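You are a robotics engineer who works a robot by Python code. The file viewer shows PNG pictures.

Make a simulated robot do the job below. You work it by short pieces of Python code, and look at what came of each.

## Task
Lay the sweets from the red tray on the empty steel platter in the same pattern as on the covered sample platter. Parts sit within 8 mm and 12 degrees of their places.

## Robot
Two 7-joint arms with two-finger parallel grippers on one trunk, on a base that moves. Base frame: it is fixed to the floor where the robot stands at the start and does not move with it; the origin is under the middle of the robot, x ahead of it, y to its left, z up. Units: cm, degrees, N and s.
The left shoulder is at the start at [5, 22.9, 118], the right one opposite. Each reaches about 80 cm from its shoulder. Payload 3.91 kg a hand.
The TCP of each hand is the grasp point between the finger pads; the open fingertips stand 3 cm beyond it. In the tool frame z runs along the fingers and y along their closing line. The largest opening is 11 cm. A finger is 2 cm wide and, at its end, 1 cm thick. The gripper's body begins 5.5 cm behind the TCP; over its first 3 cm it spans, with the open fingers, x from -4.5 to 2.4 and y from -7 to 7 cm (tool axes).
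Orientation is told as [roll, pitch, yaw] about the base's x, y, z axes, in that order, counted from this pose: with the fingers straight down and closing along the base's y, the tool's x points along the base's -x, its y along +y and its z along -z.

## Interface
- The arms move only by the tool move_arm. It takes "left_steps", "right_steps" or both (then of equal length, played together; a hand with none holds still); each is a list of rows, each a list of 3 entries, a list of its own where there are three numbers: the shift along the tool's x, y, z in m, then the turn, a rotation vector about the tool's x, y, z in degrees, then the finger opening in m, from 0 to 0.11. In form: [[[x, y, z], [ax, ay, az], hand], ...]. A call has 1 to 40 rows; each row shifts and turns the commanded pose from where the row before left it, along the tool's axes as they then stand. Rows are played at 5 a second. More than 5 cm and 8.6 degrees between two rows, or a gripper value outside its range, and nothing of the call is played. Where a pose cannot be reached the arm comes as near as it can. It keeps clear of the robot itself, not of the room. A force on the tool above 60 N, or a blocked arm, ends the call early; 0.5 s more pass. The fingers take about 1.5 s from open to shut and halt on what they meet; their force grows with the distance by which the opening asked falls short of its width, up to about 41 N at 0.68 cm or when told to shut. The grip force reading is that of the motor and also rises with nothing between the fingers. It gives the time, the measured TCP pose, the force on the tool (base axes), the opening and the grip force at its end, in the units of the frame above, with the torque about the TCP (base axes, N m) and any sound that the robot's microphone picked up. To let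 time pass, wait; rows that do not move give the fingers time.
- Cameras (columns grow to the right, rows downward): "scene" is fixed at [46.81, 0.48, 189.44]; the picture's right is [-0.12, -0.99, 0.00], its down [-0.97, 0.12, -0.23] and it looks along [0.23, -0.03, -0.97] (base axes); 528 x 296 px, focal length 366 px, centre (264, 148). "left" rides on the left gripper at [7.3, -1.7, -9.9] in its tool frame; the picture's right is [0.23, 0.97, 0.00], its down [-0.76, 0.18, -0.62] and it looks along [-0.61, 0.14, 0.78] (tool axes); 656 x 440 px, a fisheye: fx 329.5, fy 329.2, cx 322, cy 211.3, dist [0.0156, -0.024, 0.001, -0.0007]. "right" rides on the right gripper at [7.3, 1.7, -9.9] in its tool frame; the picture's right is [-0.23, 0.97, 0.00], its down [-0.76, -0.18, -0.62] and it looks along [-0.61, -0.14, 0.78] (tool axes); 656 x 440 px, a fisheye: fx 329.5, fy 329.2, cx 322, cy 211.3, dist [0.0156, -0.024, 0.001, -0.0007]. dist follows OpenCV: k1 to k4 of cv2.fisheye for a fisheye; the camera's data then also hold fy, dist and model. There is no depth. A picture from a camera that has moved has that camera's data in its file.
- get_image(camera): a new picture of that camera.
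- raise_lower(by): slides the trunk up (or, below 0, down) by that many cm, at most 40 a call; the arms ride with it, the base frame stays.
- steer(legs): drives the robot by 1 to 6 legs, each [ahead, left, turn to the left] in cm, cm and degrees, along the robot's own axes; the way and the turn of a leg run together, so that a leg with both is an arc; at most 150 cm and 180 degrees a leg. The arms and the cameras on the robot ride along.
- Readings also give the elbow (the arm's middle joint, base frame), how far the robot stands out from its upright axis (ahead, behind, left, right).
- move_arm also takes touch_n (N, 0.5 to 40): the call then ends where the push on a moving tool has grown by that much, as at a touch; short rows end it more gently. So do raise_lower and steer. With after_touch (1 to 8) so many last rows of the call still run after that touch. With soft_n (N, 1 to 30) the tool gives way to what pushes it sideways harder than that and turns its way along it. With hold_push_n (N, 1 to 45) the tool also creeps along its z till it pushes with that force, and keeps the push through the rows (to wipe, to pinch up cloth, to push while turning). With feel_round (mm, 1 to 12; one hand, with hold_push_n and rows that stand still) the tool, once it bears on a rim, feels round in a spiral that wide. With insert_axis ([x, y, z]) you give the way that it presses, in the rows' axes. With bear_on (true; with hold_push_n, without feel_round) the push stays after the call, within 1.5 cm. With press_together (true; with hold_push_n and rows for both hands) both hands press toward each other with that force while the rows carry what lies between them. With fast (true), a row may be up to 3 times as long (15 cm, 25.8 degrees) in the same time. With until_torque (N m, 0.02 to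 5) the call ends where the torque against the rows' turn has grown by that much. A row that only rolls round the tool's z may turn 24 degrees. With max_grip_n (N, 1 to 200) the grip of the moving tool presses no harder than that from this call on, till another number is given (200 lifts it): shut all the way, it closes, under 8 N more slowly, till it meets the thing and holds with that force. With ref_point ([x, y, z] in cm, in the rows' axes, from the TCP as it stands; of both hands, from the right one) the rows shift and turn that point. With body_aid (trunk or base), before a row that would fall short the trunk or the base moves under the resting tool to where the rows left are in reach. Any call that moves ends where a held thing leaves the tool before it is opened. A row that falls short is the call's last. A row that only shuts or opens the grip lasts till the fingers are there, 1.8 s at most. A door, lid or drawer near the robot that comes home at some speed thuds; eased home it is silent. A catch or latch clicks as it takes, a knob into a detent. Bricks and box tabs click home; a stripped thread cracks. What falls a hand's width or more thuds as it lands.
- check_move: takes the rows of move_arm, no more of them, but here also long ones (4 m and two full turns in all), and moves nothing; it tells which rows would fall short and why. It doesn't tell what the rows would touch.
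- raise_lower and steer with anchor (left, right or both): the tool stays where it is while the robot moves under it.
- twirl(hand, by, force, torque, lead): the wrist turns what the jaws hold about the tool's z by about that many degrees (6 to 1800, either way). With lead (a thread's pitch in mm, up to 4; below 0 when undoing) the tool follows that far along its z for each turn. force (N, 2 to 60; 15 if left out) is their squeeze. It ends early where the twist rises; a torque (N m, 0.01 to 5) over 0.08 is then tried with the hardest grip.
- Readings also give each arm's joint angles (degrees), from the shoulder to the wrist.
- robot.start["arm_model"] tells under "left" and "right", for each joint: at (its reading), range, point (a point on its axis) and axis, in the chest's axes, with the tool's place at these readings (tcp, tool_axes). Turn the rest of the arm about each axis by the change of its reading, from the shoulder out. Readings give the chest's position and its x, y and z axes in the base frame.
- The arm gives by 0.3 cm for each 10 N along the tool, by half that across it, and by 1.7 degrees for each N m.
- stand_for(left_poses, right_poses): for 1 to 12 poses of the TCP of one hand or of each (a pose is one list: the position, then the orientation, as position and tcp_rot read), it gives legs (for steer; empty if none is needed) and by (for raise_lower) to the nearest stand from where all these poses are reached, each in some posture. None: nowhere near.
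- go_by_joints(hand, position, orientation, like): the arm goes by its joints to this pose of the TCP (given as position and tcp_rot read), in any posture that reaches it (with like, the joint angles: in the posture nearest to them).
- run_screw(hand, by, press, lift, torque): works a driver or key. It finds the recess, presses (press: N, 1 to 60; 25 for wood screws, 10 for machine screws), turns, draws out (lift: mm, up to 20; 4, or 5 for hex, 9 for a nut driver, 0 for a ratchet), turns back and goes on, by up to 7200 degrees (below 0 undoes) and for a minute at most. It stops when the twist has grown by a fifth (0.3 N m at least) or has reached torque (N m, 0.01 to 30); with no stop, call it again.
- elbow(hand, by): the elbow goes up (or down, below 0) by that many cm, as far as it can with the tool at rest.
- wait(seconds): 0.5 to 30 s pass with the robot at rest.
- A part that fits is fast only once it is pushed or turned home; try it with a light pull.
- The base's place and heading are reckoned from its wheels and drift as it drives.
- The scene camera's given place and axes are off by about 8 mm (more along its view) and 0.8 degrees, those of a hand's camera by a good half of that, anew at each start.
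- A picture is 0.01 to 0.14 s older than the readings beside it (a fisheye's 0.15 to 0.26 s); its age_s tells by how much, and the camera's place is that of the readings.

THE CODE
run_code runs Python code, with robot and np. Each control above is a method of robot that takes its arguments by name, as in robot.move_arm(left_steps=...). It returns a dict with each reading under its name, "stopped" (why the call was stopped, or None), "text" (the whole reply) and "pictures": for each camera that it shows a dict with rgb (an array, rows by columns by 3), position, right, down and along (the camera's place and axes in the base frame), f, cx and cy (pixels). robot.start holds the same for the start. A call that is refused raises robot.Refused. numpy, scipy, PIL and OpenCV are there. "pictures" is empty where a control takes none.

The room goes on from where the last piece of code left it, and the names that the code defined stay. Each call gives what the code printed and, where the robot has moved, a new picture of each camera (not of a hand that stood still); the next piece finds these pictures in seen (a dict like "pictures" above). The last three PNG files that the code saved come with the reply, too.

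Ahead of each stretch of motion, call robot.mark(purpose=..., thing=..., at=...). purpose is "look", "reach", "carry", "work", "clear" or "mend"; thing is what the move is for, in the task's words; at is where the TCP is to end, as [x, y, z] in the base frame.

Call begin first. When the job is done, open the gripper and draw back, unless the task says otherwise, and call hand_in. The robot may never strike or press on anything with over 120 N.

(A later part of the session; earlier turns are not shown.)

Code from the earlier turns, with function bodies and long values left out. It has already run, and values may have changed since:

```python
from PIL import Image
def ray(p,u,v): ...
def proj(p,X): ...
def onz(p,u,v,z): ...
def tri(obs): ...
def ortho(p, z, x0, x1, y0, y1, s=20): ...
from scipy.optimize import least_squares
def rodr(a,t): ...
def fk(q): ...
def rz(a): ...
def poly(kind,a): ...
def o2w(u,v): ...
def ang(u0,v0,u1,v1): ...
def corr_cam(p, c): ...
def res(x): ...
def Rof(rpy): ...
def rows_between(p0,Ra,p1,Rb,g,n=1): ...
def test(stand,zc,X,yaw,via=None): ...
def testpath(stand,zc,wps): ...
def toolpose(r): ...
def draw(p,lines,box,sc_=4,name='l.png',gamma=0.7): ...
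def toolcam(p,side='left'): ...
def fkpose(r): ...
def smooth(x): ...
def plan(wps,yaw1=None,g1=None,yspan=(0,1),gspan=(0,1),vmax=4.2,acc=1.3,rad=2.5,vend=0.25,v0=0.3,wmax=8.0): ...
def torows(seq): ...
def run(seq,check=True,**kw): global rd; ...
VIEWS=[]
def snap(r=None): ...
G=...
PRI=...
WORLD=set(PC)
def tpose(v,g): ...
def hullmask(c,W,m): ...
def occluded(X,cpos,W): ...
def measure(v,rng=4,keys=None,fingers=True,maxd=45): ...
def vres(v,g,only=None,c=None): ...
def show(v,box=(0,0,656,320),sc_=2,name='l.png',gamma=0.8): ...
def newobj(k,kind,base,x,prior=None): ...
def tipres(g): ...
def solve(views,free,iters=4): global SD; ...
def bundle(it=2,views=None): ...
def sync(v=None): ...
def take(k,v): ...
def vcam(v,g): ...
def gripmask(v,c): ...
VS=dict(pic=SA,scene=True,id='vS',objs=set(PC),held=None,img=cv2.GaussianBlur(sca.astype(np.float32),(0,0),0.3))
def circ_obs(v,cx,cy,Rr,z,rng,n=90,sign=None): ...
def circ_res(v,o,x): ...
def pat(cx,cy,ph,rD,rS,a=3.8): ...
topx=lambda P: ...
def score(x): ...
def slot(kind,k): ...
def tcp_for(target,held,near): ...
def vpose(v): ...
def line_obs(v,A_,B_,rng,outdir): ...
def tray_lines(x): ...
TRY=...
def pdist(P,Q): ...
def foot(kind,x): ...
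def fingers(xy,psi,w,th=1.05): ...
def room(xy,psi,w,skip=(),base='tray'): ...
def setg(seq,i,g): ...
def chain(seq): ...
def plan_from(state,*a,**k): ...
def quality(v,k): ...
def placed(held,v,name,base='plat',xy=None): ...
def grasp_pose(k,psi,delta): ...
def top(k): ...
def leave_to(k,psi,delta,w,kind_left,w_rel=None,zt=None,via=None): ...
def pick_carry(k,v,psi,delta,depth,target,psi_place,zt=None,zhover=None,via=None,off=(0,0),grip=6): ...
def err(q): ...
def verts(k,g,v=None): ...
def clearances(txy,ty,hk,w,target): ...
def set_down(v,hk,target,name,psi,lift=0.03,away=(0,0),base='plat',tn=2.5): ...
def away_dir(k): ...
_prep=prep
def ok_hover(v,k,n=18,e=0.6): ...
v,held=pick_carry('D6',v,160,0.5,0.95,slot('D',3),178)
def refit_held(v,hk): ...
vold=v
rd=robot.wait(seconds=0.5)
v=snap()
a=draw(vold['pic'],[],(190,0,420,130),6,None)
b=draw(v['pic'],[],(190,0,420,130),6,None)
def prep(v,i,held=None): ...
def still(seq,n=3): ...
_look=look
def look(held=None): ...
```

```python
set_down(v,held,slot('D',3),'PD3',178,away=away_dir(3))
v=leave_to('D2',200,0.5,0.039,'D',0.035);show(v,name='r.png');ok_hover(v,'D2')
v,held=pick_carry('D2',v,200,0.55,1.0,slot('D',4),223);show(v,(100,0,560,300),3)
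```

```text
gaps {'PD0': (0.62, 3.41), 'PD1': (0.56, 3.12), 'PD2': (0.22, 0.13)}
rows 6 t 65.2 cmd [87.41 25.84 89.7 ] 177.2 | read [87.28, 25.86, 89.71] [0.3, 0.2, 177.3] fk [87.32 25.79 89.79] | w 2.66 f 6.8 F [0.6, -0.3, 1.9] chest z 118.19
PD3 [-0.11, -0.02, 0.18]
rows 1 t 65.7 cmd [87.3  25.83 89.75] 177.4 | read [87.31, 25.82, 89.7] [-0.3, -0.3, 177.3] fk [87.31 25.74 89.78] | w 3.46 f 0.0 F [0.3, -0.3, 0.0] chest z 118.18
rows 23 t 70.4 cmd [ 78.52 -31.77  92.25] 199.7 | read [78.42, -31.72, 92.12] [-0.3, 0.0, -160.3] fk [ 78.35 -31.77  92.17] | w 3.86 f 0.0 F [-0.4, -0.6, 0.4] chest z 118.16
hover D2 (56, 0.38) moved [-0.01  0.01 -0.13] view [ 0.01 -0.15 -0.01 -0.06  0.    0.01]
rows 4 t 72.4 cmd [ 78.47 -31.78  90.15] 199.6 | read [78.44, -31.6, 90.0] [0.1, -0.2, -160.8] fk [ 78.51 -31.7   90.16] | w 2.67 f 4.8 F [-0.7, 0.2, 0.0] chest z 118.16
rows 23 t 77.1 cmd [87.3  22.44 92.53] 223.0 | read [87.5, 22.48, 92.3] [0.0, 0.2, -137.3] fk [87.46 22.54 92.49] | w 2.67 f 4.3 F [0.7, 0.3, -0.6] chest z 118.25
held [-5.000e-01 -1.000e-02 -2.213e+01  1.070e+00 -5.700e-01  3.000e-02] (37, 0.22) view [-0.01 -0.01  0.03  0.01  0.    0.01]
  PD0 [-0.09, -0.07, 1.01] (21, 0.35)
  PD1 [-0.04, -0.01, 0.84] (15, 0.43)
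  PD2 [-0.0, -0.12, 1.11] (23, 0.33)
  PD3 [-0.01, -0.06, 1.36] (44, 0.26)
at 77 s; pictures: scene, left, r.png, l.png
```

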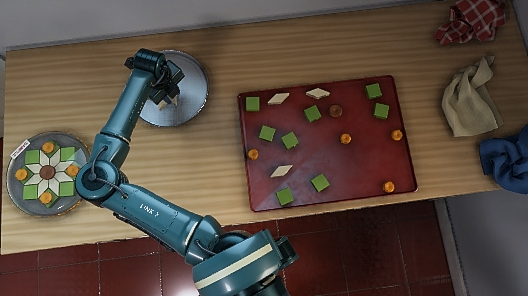

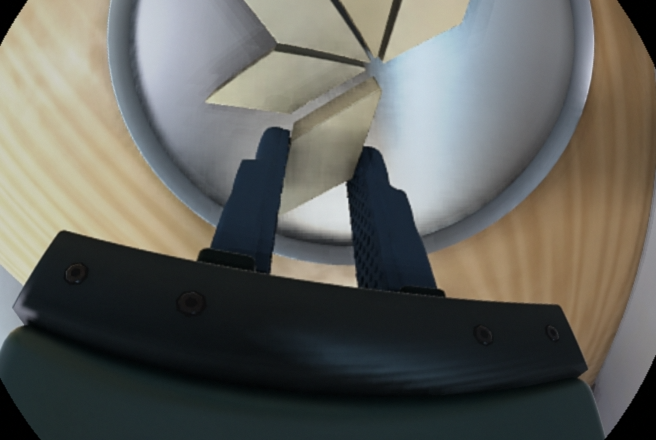

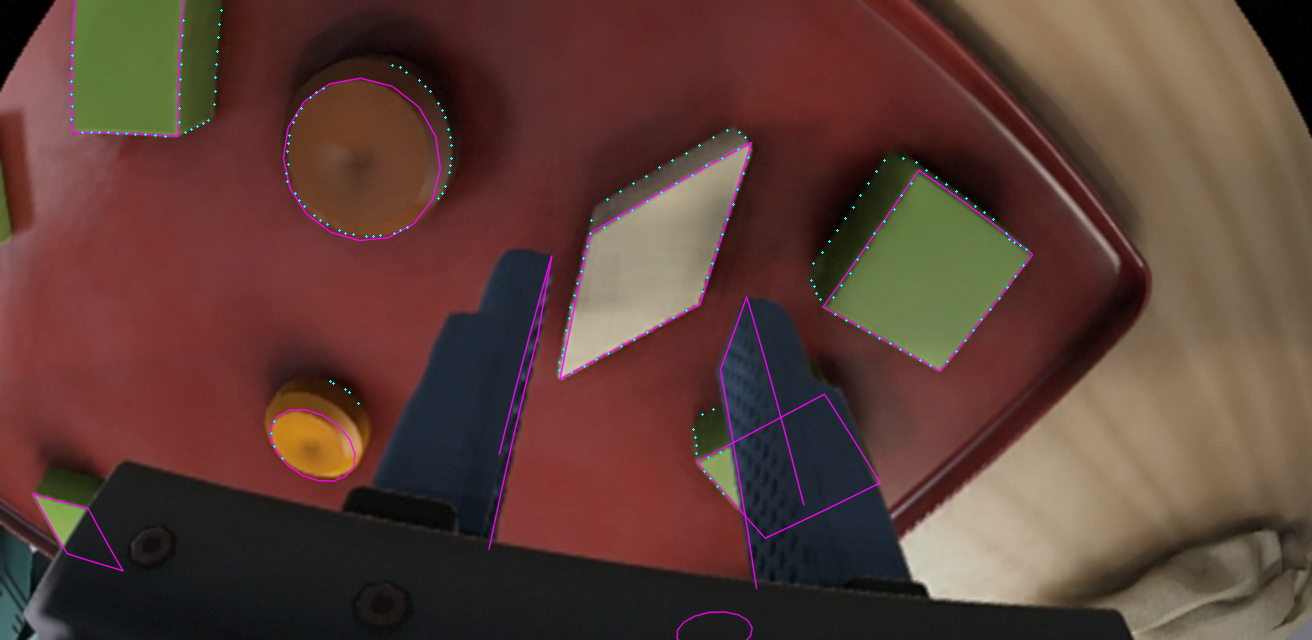

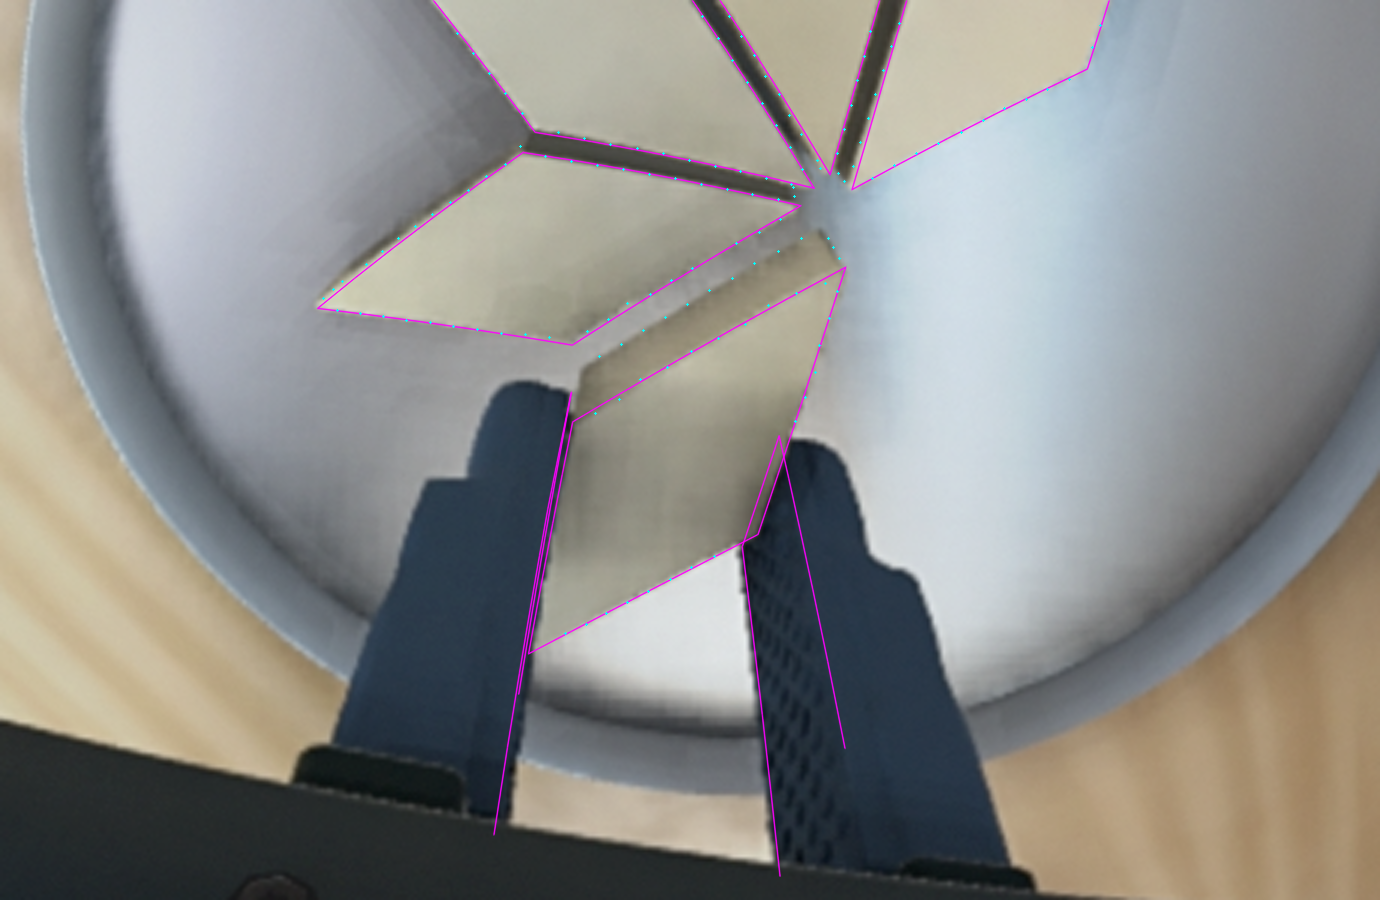

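```python
set_down(v,held,slot('D',4),'PD4',223,away=away_dir(4))
v=leave_to('D7',134,-0.55,0.039,'D',0.035);show(v,name='r.png');ok_hover(v,'D7')
v,held=pick_carry('D7',v,134,-0.5,1.0,slot('D',5),88);show(v,(100,0,560,300),3)
```

```text
gaps {'PD0': (0.38, 3.41), 'PD1': (0.57, 3.53), 'PD2': (0.53, 3.2), 'PD3': (0.25, 0.2)}
rows 6 t 78.7 cmd [87.34 22.47 90.09] 222.6 | read [87.33, 22.27, 89.99] [0.4, -0.3, -137.1] fk [87.31 22.4  90.12] | w 2.67 f 4.8 F [0.4, -0.7, 1.0] chest z 118.26
PD4 [-0.03, -0.15, 0.18]
rows 1 t 79.2 cmd [87.32 22.34 90.06] 222.8 | read [87.32, 22.22, 89.99] [-0.1, 0.0, -137.3] fk [87.3  22.36 90.12] | w 3.48 f 0.0 F [-0.2, -0.4, -0.7] chest z 118.25
rows 21 t 83.5 cmd [62.33 -6.77 92.25] 132.7 | read [62.47, -6.62, 92.22] [0.1, -0.1, 132.7] fk [62.42 -6.73 92.28] | w 3.88 f 0.0 F [-0.2, -0.5, 0.0] chest z 118.12
hover D7 (57, 0.32) moved [ 0.02 -0.02  0.51] view [ 0.03 -0.15  0.02 -0.02 -0.01  0.01]
rows 4 t 85.6 cmd [62.31 -6.76 90.15] 133.2 | read [62.15, -6.73, 90.16] [-0.1, 0.1, 133.2] fk [62.2 -6.7 90.1] | w 2.69 f 4.7 F [0.2, 0.0, -0.4] chest z 118.12
rows 19 t 89.5 cmd [89.74 20.11 92.53] 88.0 | read [89.56, 20.17, 92.49] [0.1, -0.4, 88.1] fk [89.65 20.2  92.53] | w 2.69 f 4.1 F [0.3, 0.2, -0.2] chest z 117.95
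held [ 3.900e-01 -1.000e-02 -2.207e+01  1.090e+00 -6.200e-01 -1.500e-01] (36, 0.29) view [-0.08  0.02 -0.04 -0.    0.02  0.04]
  PD0 [-0.07, -0.07, 0.81] (37, 0.21)
  PD1 [-0.04, -0.01, 0.84] (0, 9)
  PD2 [-0.0, -0.12, 1.11] (11, 0.07)
  PD3 [-0.01, -0.06, 1.37] (17, 0.12)
  PD4 [0.0, -0.08, 0.86] (10, 0.12)
at 90 s; pictures: scene, left, r.png, l.png
```

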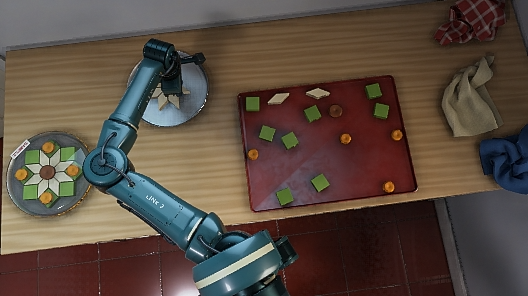

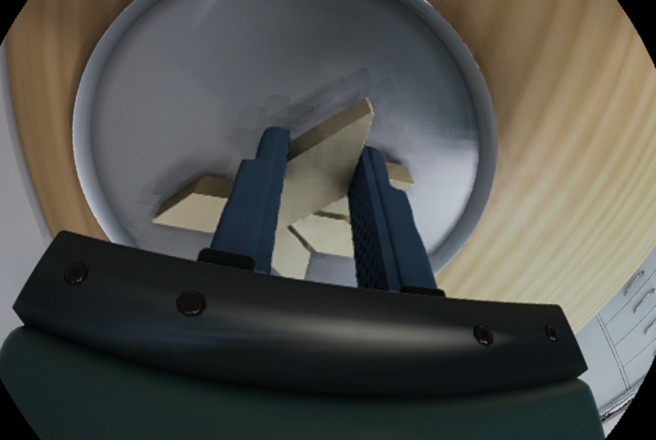

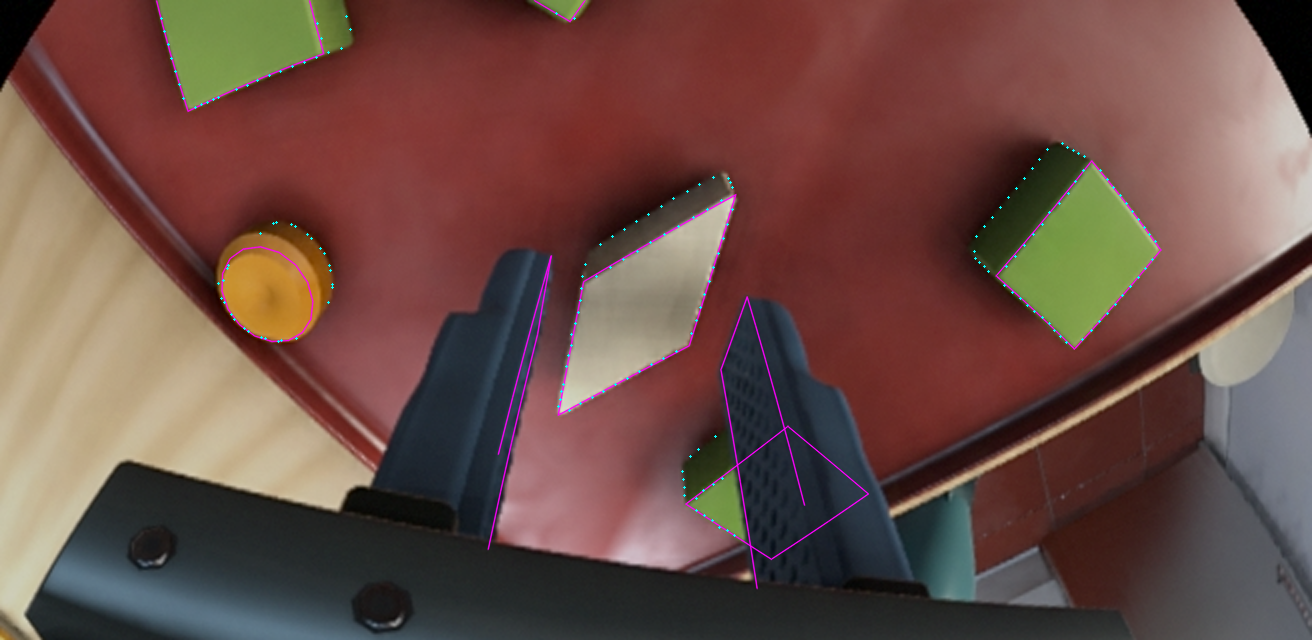

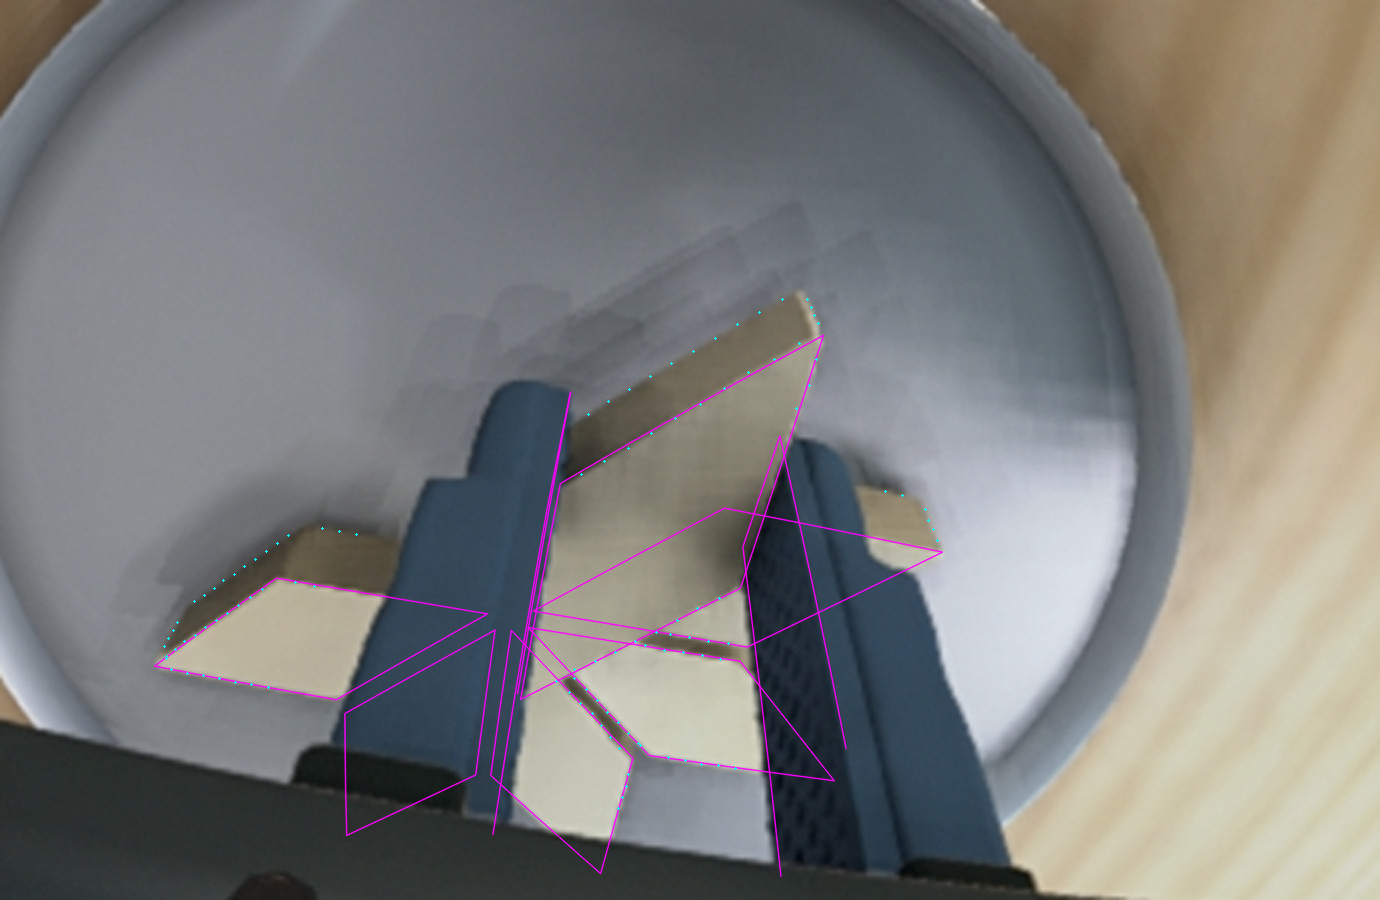

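```python
o=circ_obs(v,91.4,24.25,12.35,87.45,6,180);print('rim',least_squares(lambda x:circ_res(v,o,[x[0],x[1],12.35,x[2]]),[91.4,24.2,87.5],loss='soft_l1',f_scale=.4).x.round(2))
CEN=np.array([91.39,24.16])
set_down(v,held,slot('D',5),'PD5',88,away=away_dir(5))
v=leave_to('D0',130,-0.5,0.036,'D',0.035);show(v,name='l.png');ok_hover(v,'D0')
TV=[u for u in VIEWS if u['p'][1]<5]
for rng in (4,):
    ob=[(u,i,line_obs(u,*tray_lines(TRY)[i][:2],rng,tray_lines(TRY)[i][2])) for u in TV for i in range(4) if not(u is VIEWS[0] and i==0)]
    def rs(x):
        ls=tray_lines(x);return np.concatenate([((proj(vcam(u,G),ls[i][0]+o[:,:1]*(ls[i][1]-ls[i][0]))-o[:,1:3])*o[:,3:5]).sum(1) for u,i,o in ob if len(o)])
    s=least_squares(rs,TRY,loss='soft_l1',f_scale=.5);TRY=s.x;print(TRY.round(2),np.median(np.abs(s.fun)))
xy,y=grasp_pose('D0',130,-0.5);print(room(xy,y,3.6,['D0']),top('D0'))
```

```text
rim [91.31 24.31 87.49]
gaps {'PD0': (0.51, 3.13), 'PD1': (0.35, 3.45), 'PD2': (0.58, 3.39), 'PD3': (0.61, 3.15), 'PD4': (0.28, 0.11)}
rows 6 t 91.1 cmd [89.73 20.17 90.07] 87.6 | read [89.84, 20.2, 90.14] [-0.3, 0.2, 87.6] fk [89.93 20.26 90.12] | w 2.69 f 3.7 F [-0.4, 0.2, 0.6] chest z 117.95
PD5 [0.17, 0.05, 0.0]
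rows 1 t 91.7 cmd [89.89 20.23 90.13] 87.6 | read [89.86, 20.2, 90.14] [0.2, 0.1, 87.7] fk [89.92 20.21 90.1 ] | w 3.45 f 0.1 F [0.1, -0.3, 0.2] chest z 117.95
rows 16 t 95.0 cmd [84.13 -8.93 92.25] 129.8 | read [84.15, -8.81, 92.19] [0.3, 0.0, 129.6] fk [84.04 -8.87 92.3 ] | w 3.58 f 0.0 F [0.5, 0.1, -0.7] chest z 117.93
hover D0 (56, 0.27) moved [-0.02  0.05 -0.15] view [ 0.   -0.19  0.03 -0.09  0.05  0.08]
[ 5.128e+01  8.693e+01 -4.422e+01  3.590e+00  8.735e+01  8.000e-02] 0.4368637846427121
((np.float64(3.32), 'S0'), -0.06) 88.15482313510257
at 95 s; pictures: scene, left, l.png
```

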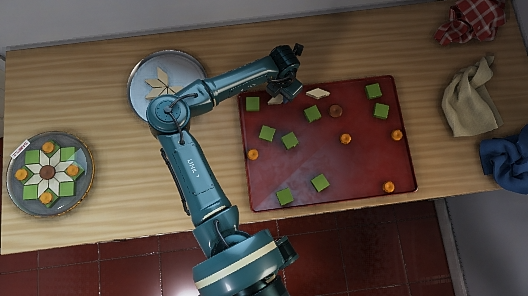

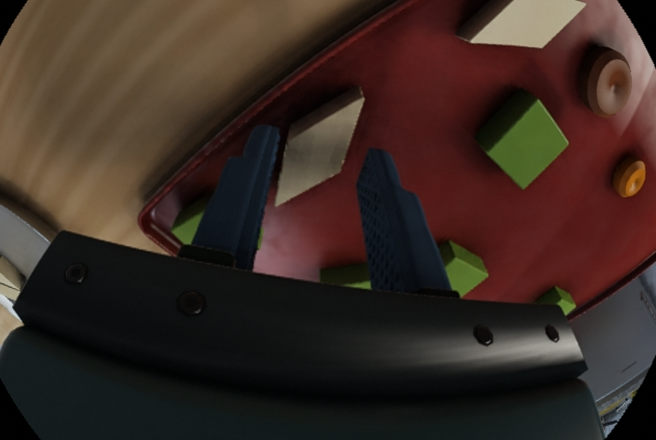

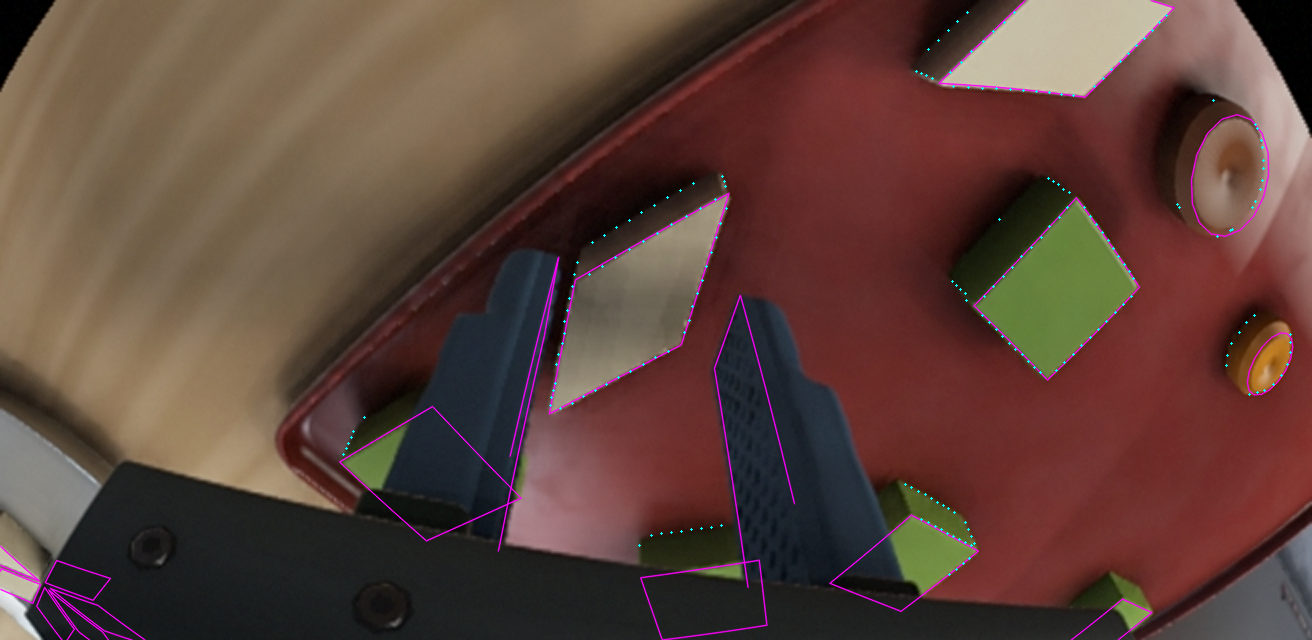

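```python
bundle(3,VIEWS+[VS]);print([(u['id'],G[u['id']][:3].round(2).tolist()) for u in VIEWS[14:]])
v,held=pick_carry('D0',v,130,-0.55,0.54,slot('D',6),133);show(v,(100,0,560,300),3)
```

```text
bundle 0.225 {'cam': [-0.02, 0.11, 1.11, 0.08, 0.47, 0.07], 'fw': [0.11, 0.0, 0.94], 'aS': [3.84], 'aD': [3.87], 'h': [1.71], 'zt': [86.42], 'zp': [86.43], 'dO': [2.79], 'hO': [1.33], 'dB': [3.78], 'hB': [1.24], 'aP': [3.81]}
[('v14', [0.01, 0.01, 0.01]), ('v15', [0.05, -0.04, -0.03]), ('v16', [-0.0, -0.02, 0.04]), ('v17', [-0.01, -0.04, 0.02]), ('v18', [-0.04, 0.01, -0.04]), ('v19', [-0.01, -0.06, 0.01])]
rows 4 t 96.9 cmd [84.13 -8.78 90.59] 129.8 | read [83.99, -8.92, 90.57] [-0.4, -0.1, 129.5] fk [83.96 -8.8  90.71] | w 2.69 f 4.8 F [-0.8, 0.8, 1.2] chest z 117.93
rows 16 t 100.2 cmd [93.15 20.06 93.  ] 133.0 | read [93.14, 19.84, 93.18] [-0.3, -0.1, 132.8] fk [93.19 19.87 93.25] | w 2.69 f 4.0 F [-0.1, 0.7, 0.5] chest z 118.36
held [ 5.300e-01  1.000e-02 -2.223e+01  4.500e-01 -6.900e-01  7.000e-02] (36, 0.25) view [-0.04  0.02 -0.05  0.04 -0.01  0.05]
  PD0 [-0.05, -0.03, 0.89] (37, 0.17)
  PD1 [-0.0, 0.04, 0.79] (30, 0.27)
  PD2 [0.01, -0.08, 1.25] (0, 9)
  PD3 [0.01, -0.03, 1.47] (13, 0.13)
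  PD4 [0.01, -0.04, 1.0] (18, 0.14)
  PD5 [0.15, 0.09, 1.34] (10, 0.1)
at 100 s; pictures: scene, left, l.png
```

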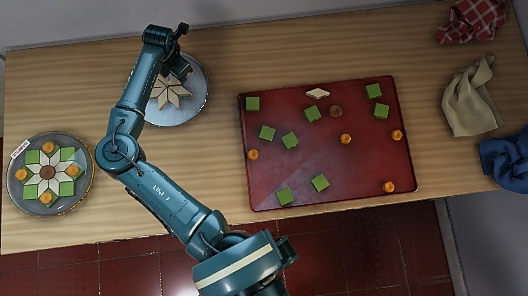

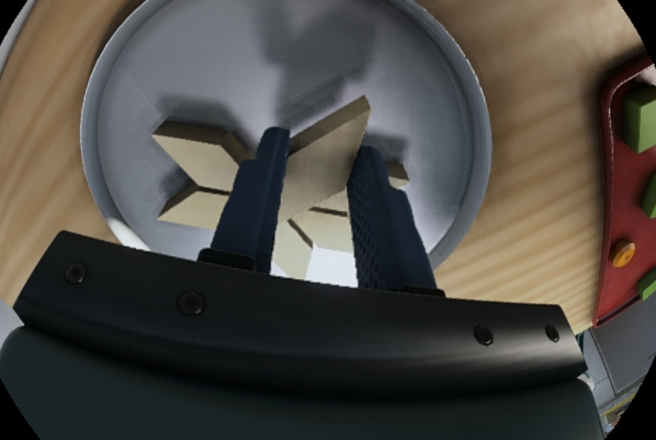

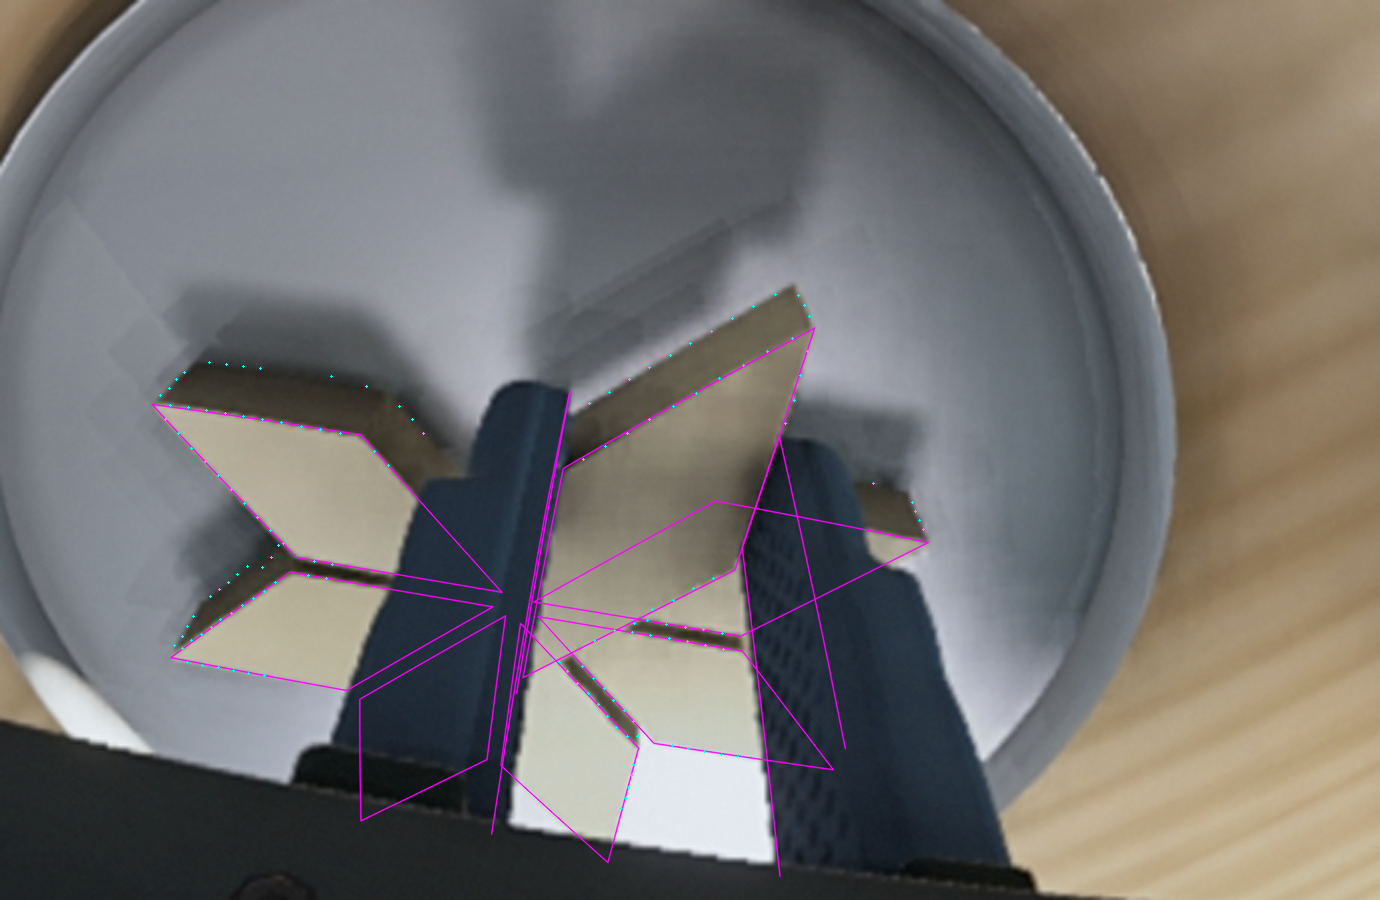

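```python
tg=slot('D',6);tg[:2]+=0.05*rz(tg[2])[:2,0]
set_down(v,held,tg,'PD6',133,away=away_dir(6))
v=leave_to('D1',104,0,0.036,'D',0.035);show(v,name='r.png');ok_hover(v,'D1')
v,held=pick_carry('D1',v,104,0,0.54,slot('D',7),178);show(v,(100,0,560,300),3)
```

```text
gaps {'PD0': (0.51, 1.51), 'PD1': (0.61, 3.38), 'PD2': (0.38, 3.52), 'PD3': (0.66, 3.62), 'PD4': (0.62, 3.32), 'PD5': (0.19, 0.29)}
rows 6 t 101.8 cmd [93.15 20.03 90.71] 132.7 | read [93.14, 19.96, 90.74] [0.1, 0.2, 132.8] fk [93.16 20.06 90.8 ] | w 2.69 f 4.0 F [-0.1, -0.4, 0.0] chest z 118.36
PD6 [0.01, -0.08, 0.01]
rows 1 t 102.4 cmd [93.15 20.01 90.77] 132.7 | read [93.11, 20.19, 90.79] [0.1, 0.2, 132.8] fk [93.2  20.17 90.81] | w 3.48 f 0.1 F [1.0, -0.7, 0.0] chest z 118.36
rows 19 t 106.3 cmd [ 83.96 -20.38  92.23] 104.0 | read [84.03, -20.25, 92.15] [0.4, -0.1, 104.3] fk [ 84.09 -20.42  92.09] | w 3.61 f 0.0 F [0.0, -0.2, 0.1] chest z 117.7
hover D1 (56, 0.29) moved [-0.01 -0.    0.06] view [ 0.04  0.03  0.02 -0.    0.01 -0.  ]
rows 4 t 108.3 cmd [ 83.95 -20.38  90.59] 104.1 | read [83.89, -20.4, 90.44] [-0.3, -0.2, 104.3] fk [ 83.97 -20.54  90.46] | w 2.64 f 8.5 F [0.3, -0.8, 0.1] chest z 117.7
rows 20 t 112.4 cmd [94.98 22.52 93.  ] 178.0 | read [94.98, 22.38, 93.15] [-0.6, 0.0, 177.8] fk [94.98 22.57 93.11] | w 2.64 f 8.5 F [-0.6, -1.0, -1.0] chest z 117.85
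held [-2.000e-02 -1.000e-02 -2.216e+01  6.600e-01 -6.400e-01 -2.000e-02] (34, 0.34) view [ 0.01 -0.08 -0.02 -0.01  0.    0.05]
  PD0 [-0.05, -0.03, 0.87] (33, 0.28)
  PD1 [-0.0, 0.04, 0.77] (36, 0.23)
  PD2 [0.02, -0.07, 1.1] (30, 0.22)
  PD3 [0.01, -0.03, 1.47] (0, 9)
  PD4 [0.01, -0.03, 0.78] (18, 0.15)
  PD5 [0.12, 0.08, 1.05] (16, 0.11)
  PD6 [0.0, -0.02, 0.75] (15, 0.25)
at 112 s; pictures: scene, left, r.png, l.png
```

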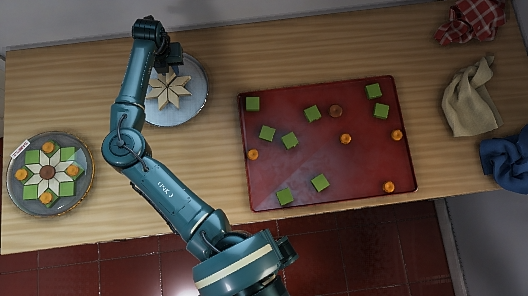

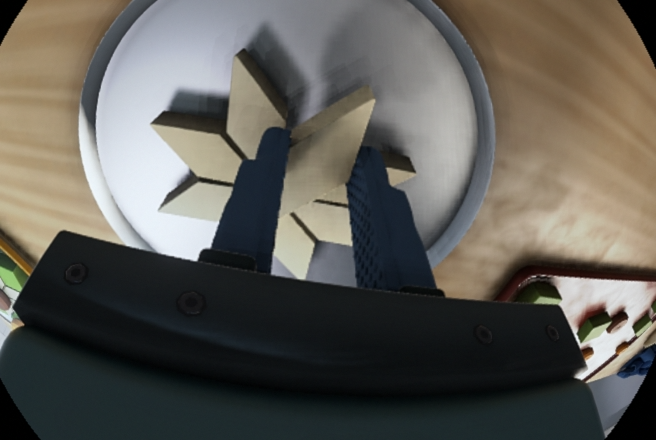

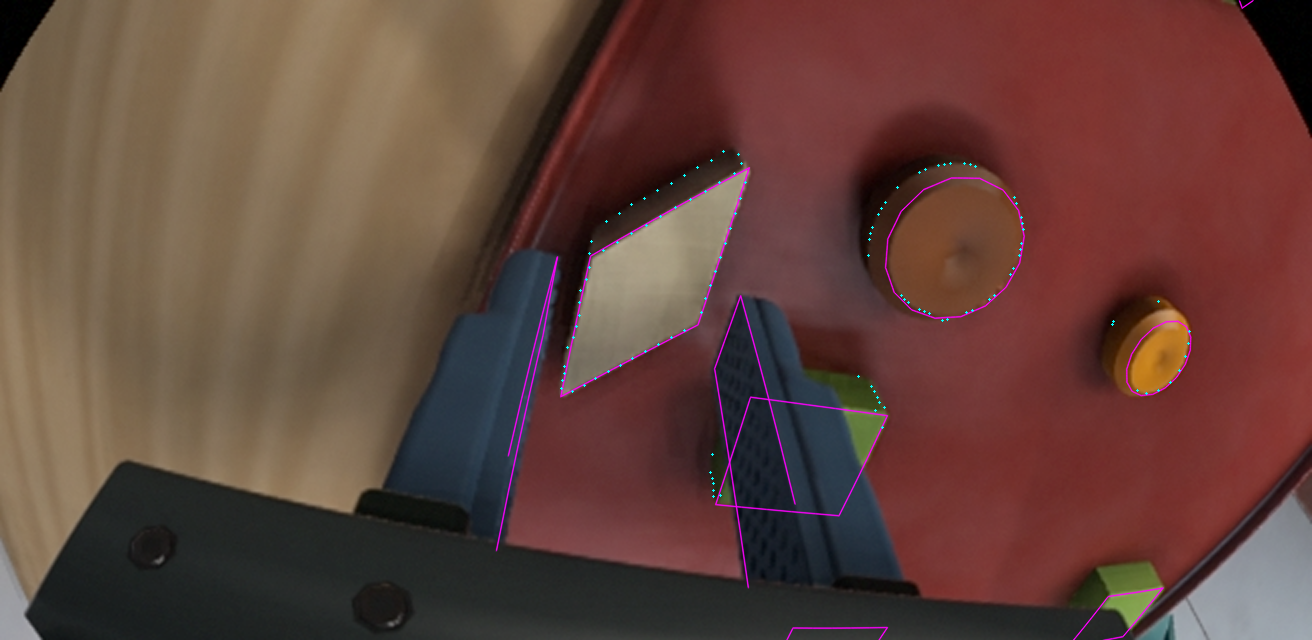

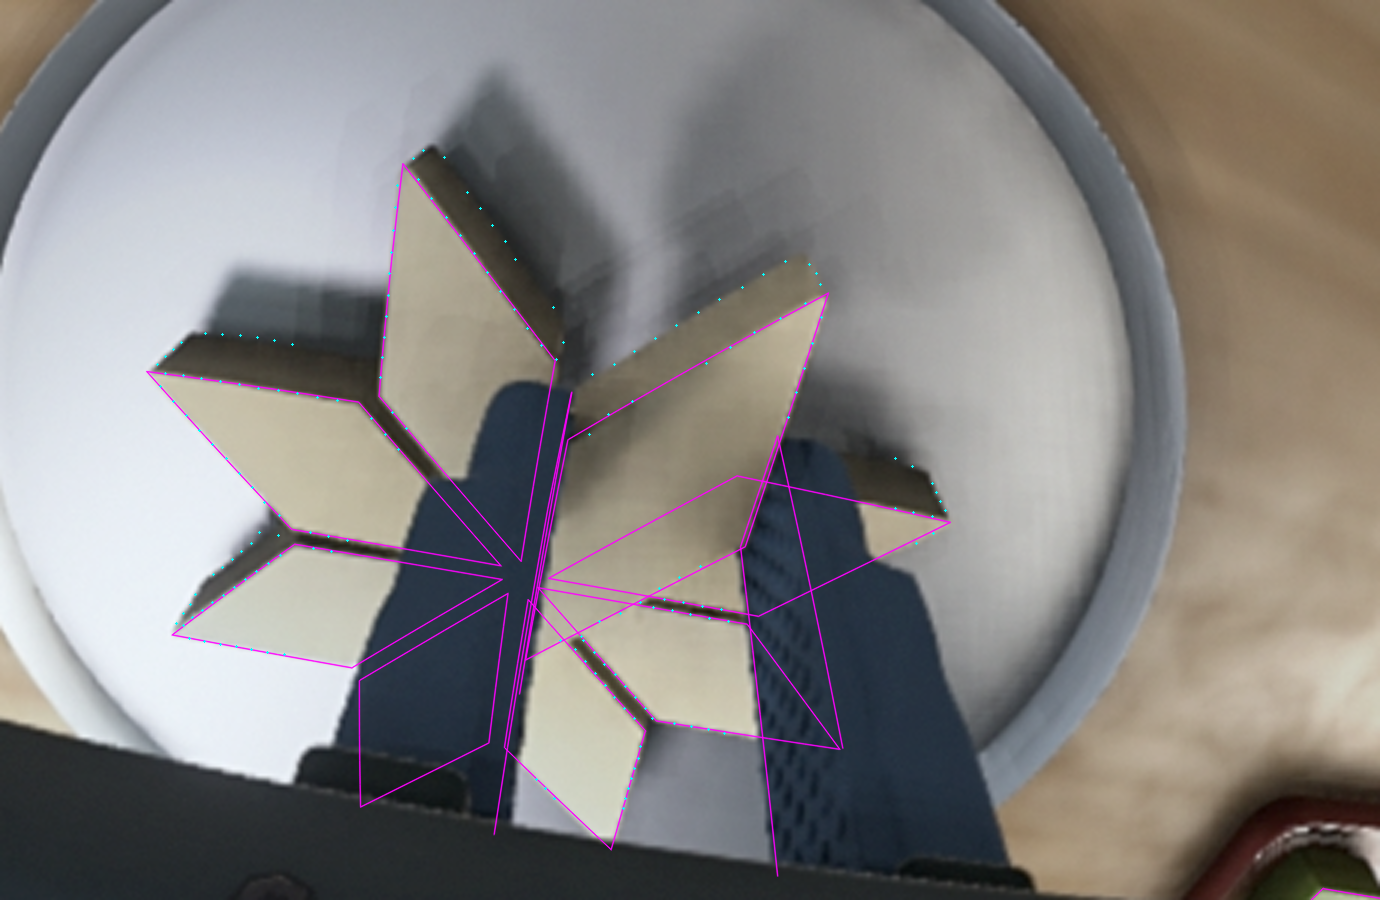

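```python
set_down(v,held,slot('D',7),'PD7',178,lift=G[held][3]+0.15,away=0.2*rz(slot('D',7)[2])[:2,0],tn=2.0)
WORLD.discard('PD7');v=look(held);placed(held,v,'PD7');print(err('PD7'),'tips above tops',tpose(v,G)[0][2]-3-top('PD0'),G[held].round(2));show(v,(100,0,560,300),3)
```

```text
gaps {'PD0': (0.24, -1.14), 'PD1': (0.57, 1.16), 'PD2': (0.51, 2.71), 'PD3': (0.39, 2.98), 'PD4': (0.57, 3.03), 'PD5': (0.5, 2.65), 'PD6': (0.32, -0.27)}
rows 5 t 113.8 cmd [94.96 22.51 91.28] 177.7 | read [94.99, 22.58, 91.35] [0.2, 0.3, 177.7] fk [94.91 22.58 91.32] | w 2.64 f 8.7 F [-0.8, 0.7, -0.2] chest z 117.85
PD7 [0.0, 0.06, 0.08]
[0.02, 0.0, 0.24] tips above tops 0.2649881418023199 [-2.000e-02 -2.000e-02 -2.206e+01  7.200e-01 -8.000e-01 -1.500e-01]
at 114 s; pictures: scene, left, l.png
```

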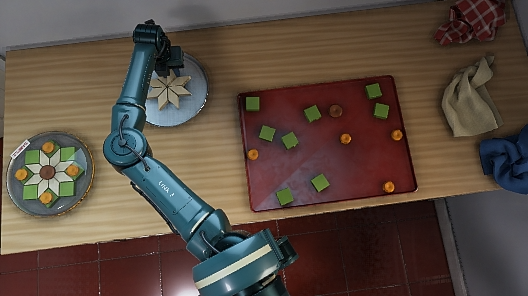

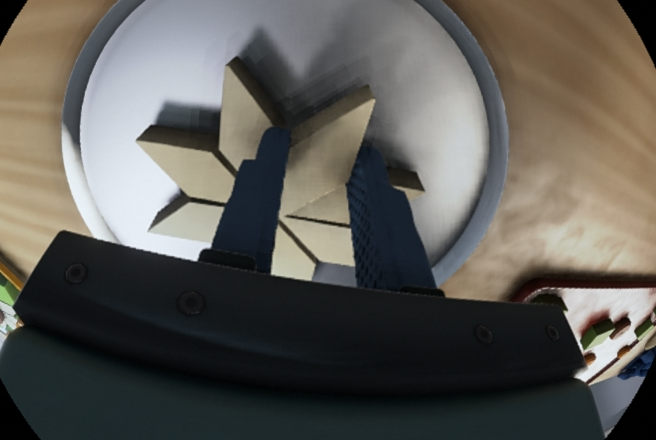

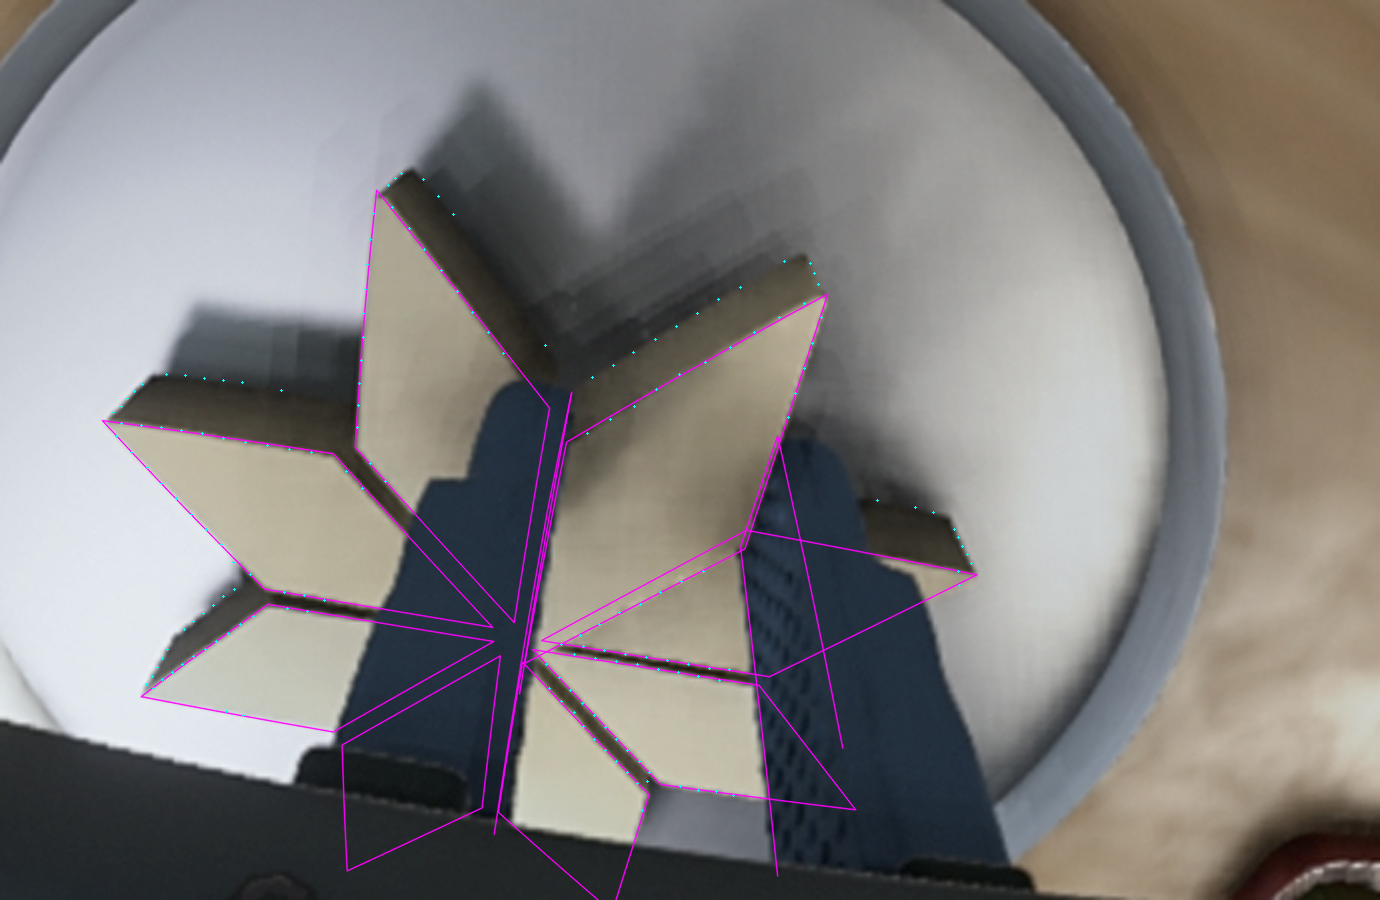

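```python
sync(v);RS=7.22
v=leave_to('S3',159,0,0.048,'D',0.035);show(v,name='r.png');ok_hover(v,'S3')
v,held=pick_carry('S3',v,159,0,0.48,slot('S',1),133+45);show(v,(100,0,560,300),3)
```

```text
rows 1 t 114.4 cmd [94.97 22.51 91.4 ] 177.8 | read [94.88, 22.59, 91.33] [0.3, -0.2, 177.8] fk [94.95 22.76 91.32] | w 3.46 f 0.0 F [0.3, -0.1, -0.5] chest z 117.85
rows 24 t 119.3 cmd [ 76.19 -38.15  92.23] 158.8 | read [76.1, -38.06, 92.33] [0.3, 0.0, 158.8] fk [ 76.13 -38.03  92.31] | w 4.76 f 0.1 F [0.0, 0.1, 0.3] chest z 118.19
hover S3 (50, 0.24) moved [0.01 0.   0.17] view [ 0.01 -0.03  0.04 -0.01 -0.   -0.05]
rows 4 t 121.1 cmd [ 76.19 -38.14  90.65] 159.0 | read [76.18, -38.27, 90.6] [-0.1, 0.0, 159.0] fk [ 76.17 -38.13  90.52] | w 3.88 f 5.7 F [0.1, -0.4, 0.7] chest z 118.19
rows 26 t 126.5 cmd [96.67 29.08 93.06] 178.0 | read [96.61, 28.96, 93.23] [0.0, -0.1, 177.7] fk [96.69 28.91 93.29] | w 3.88 f 5.3 F [0.4, 0.6, 0.6] chest z 118.22
held [-5.0e-02 -3.0e-02 -2.7e+02  5.9e-01  1.1e-01  6.4e-01] (38, 0.1) view [-0.04  0.07 -0.01  0.05  0.02  0.01]
  PD0 [-0.04, -0.03, 0.85] (15, 0.39)
  PD1 [0.0, 0.03, 0.72] (10, 0.34)
  PD2 [0.04, -0.07, 0.97] (47, 0.25)
  PD3 [0.02, -0.02, 1.39] (14, 0.09)
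  PD4 [0.01, -0.02, 0.64] (2, 1.41)
  PD5 [0.12, 0.09, 1.02] (0, 9)
  PD6 [0.0, -0.0, 0.94] (31, 0.14)
  PD7 [-0.06, -0.09, 0.89] (35, 0.2)
at 127 s; pictures: scene, left, r.png, l.png
```

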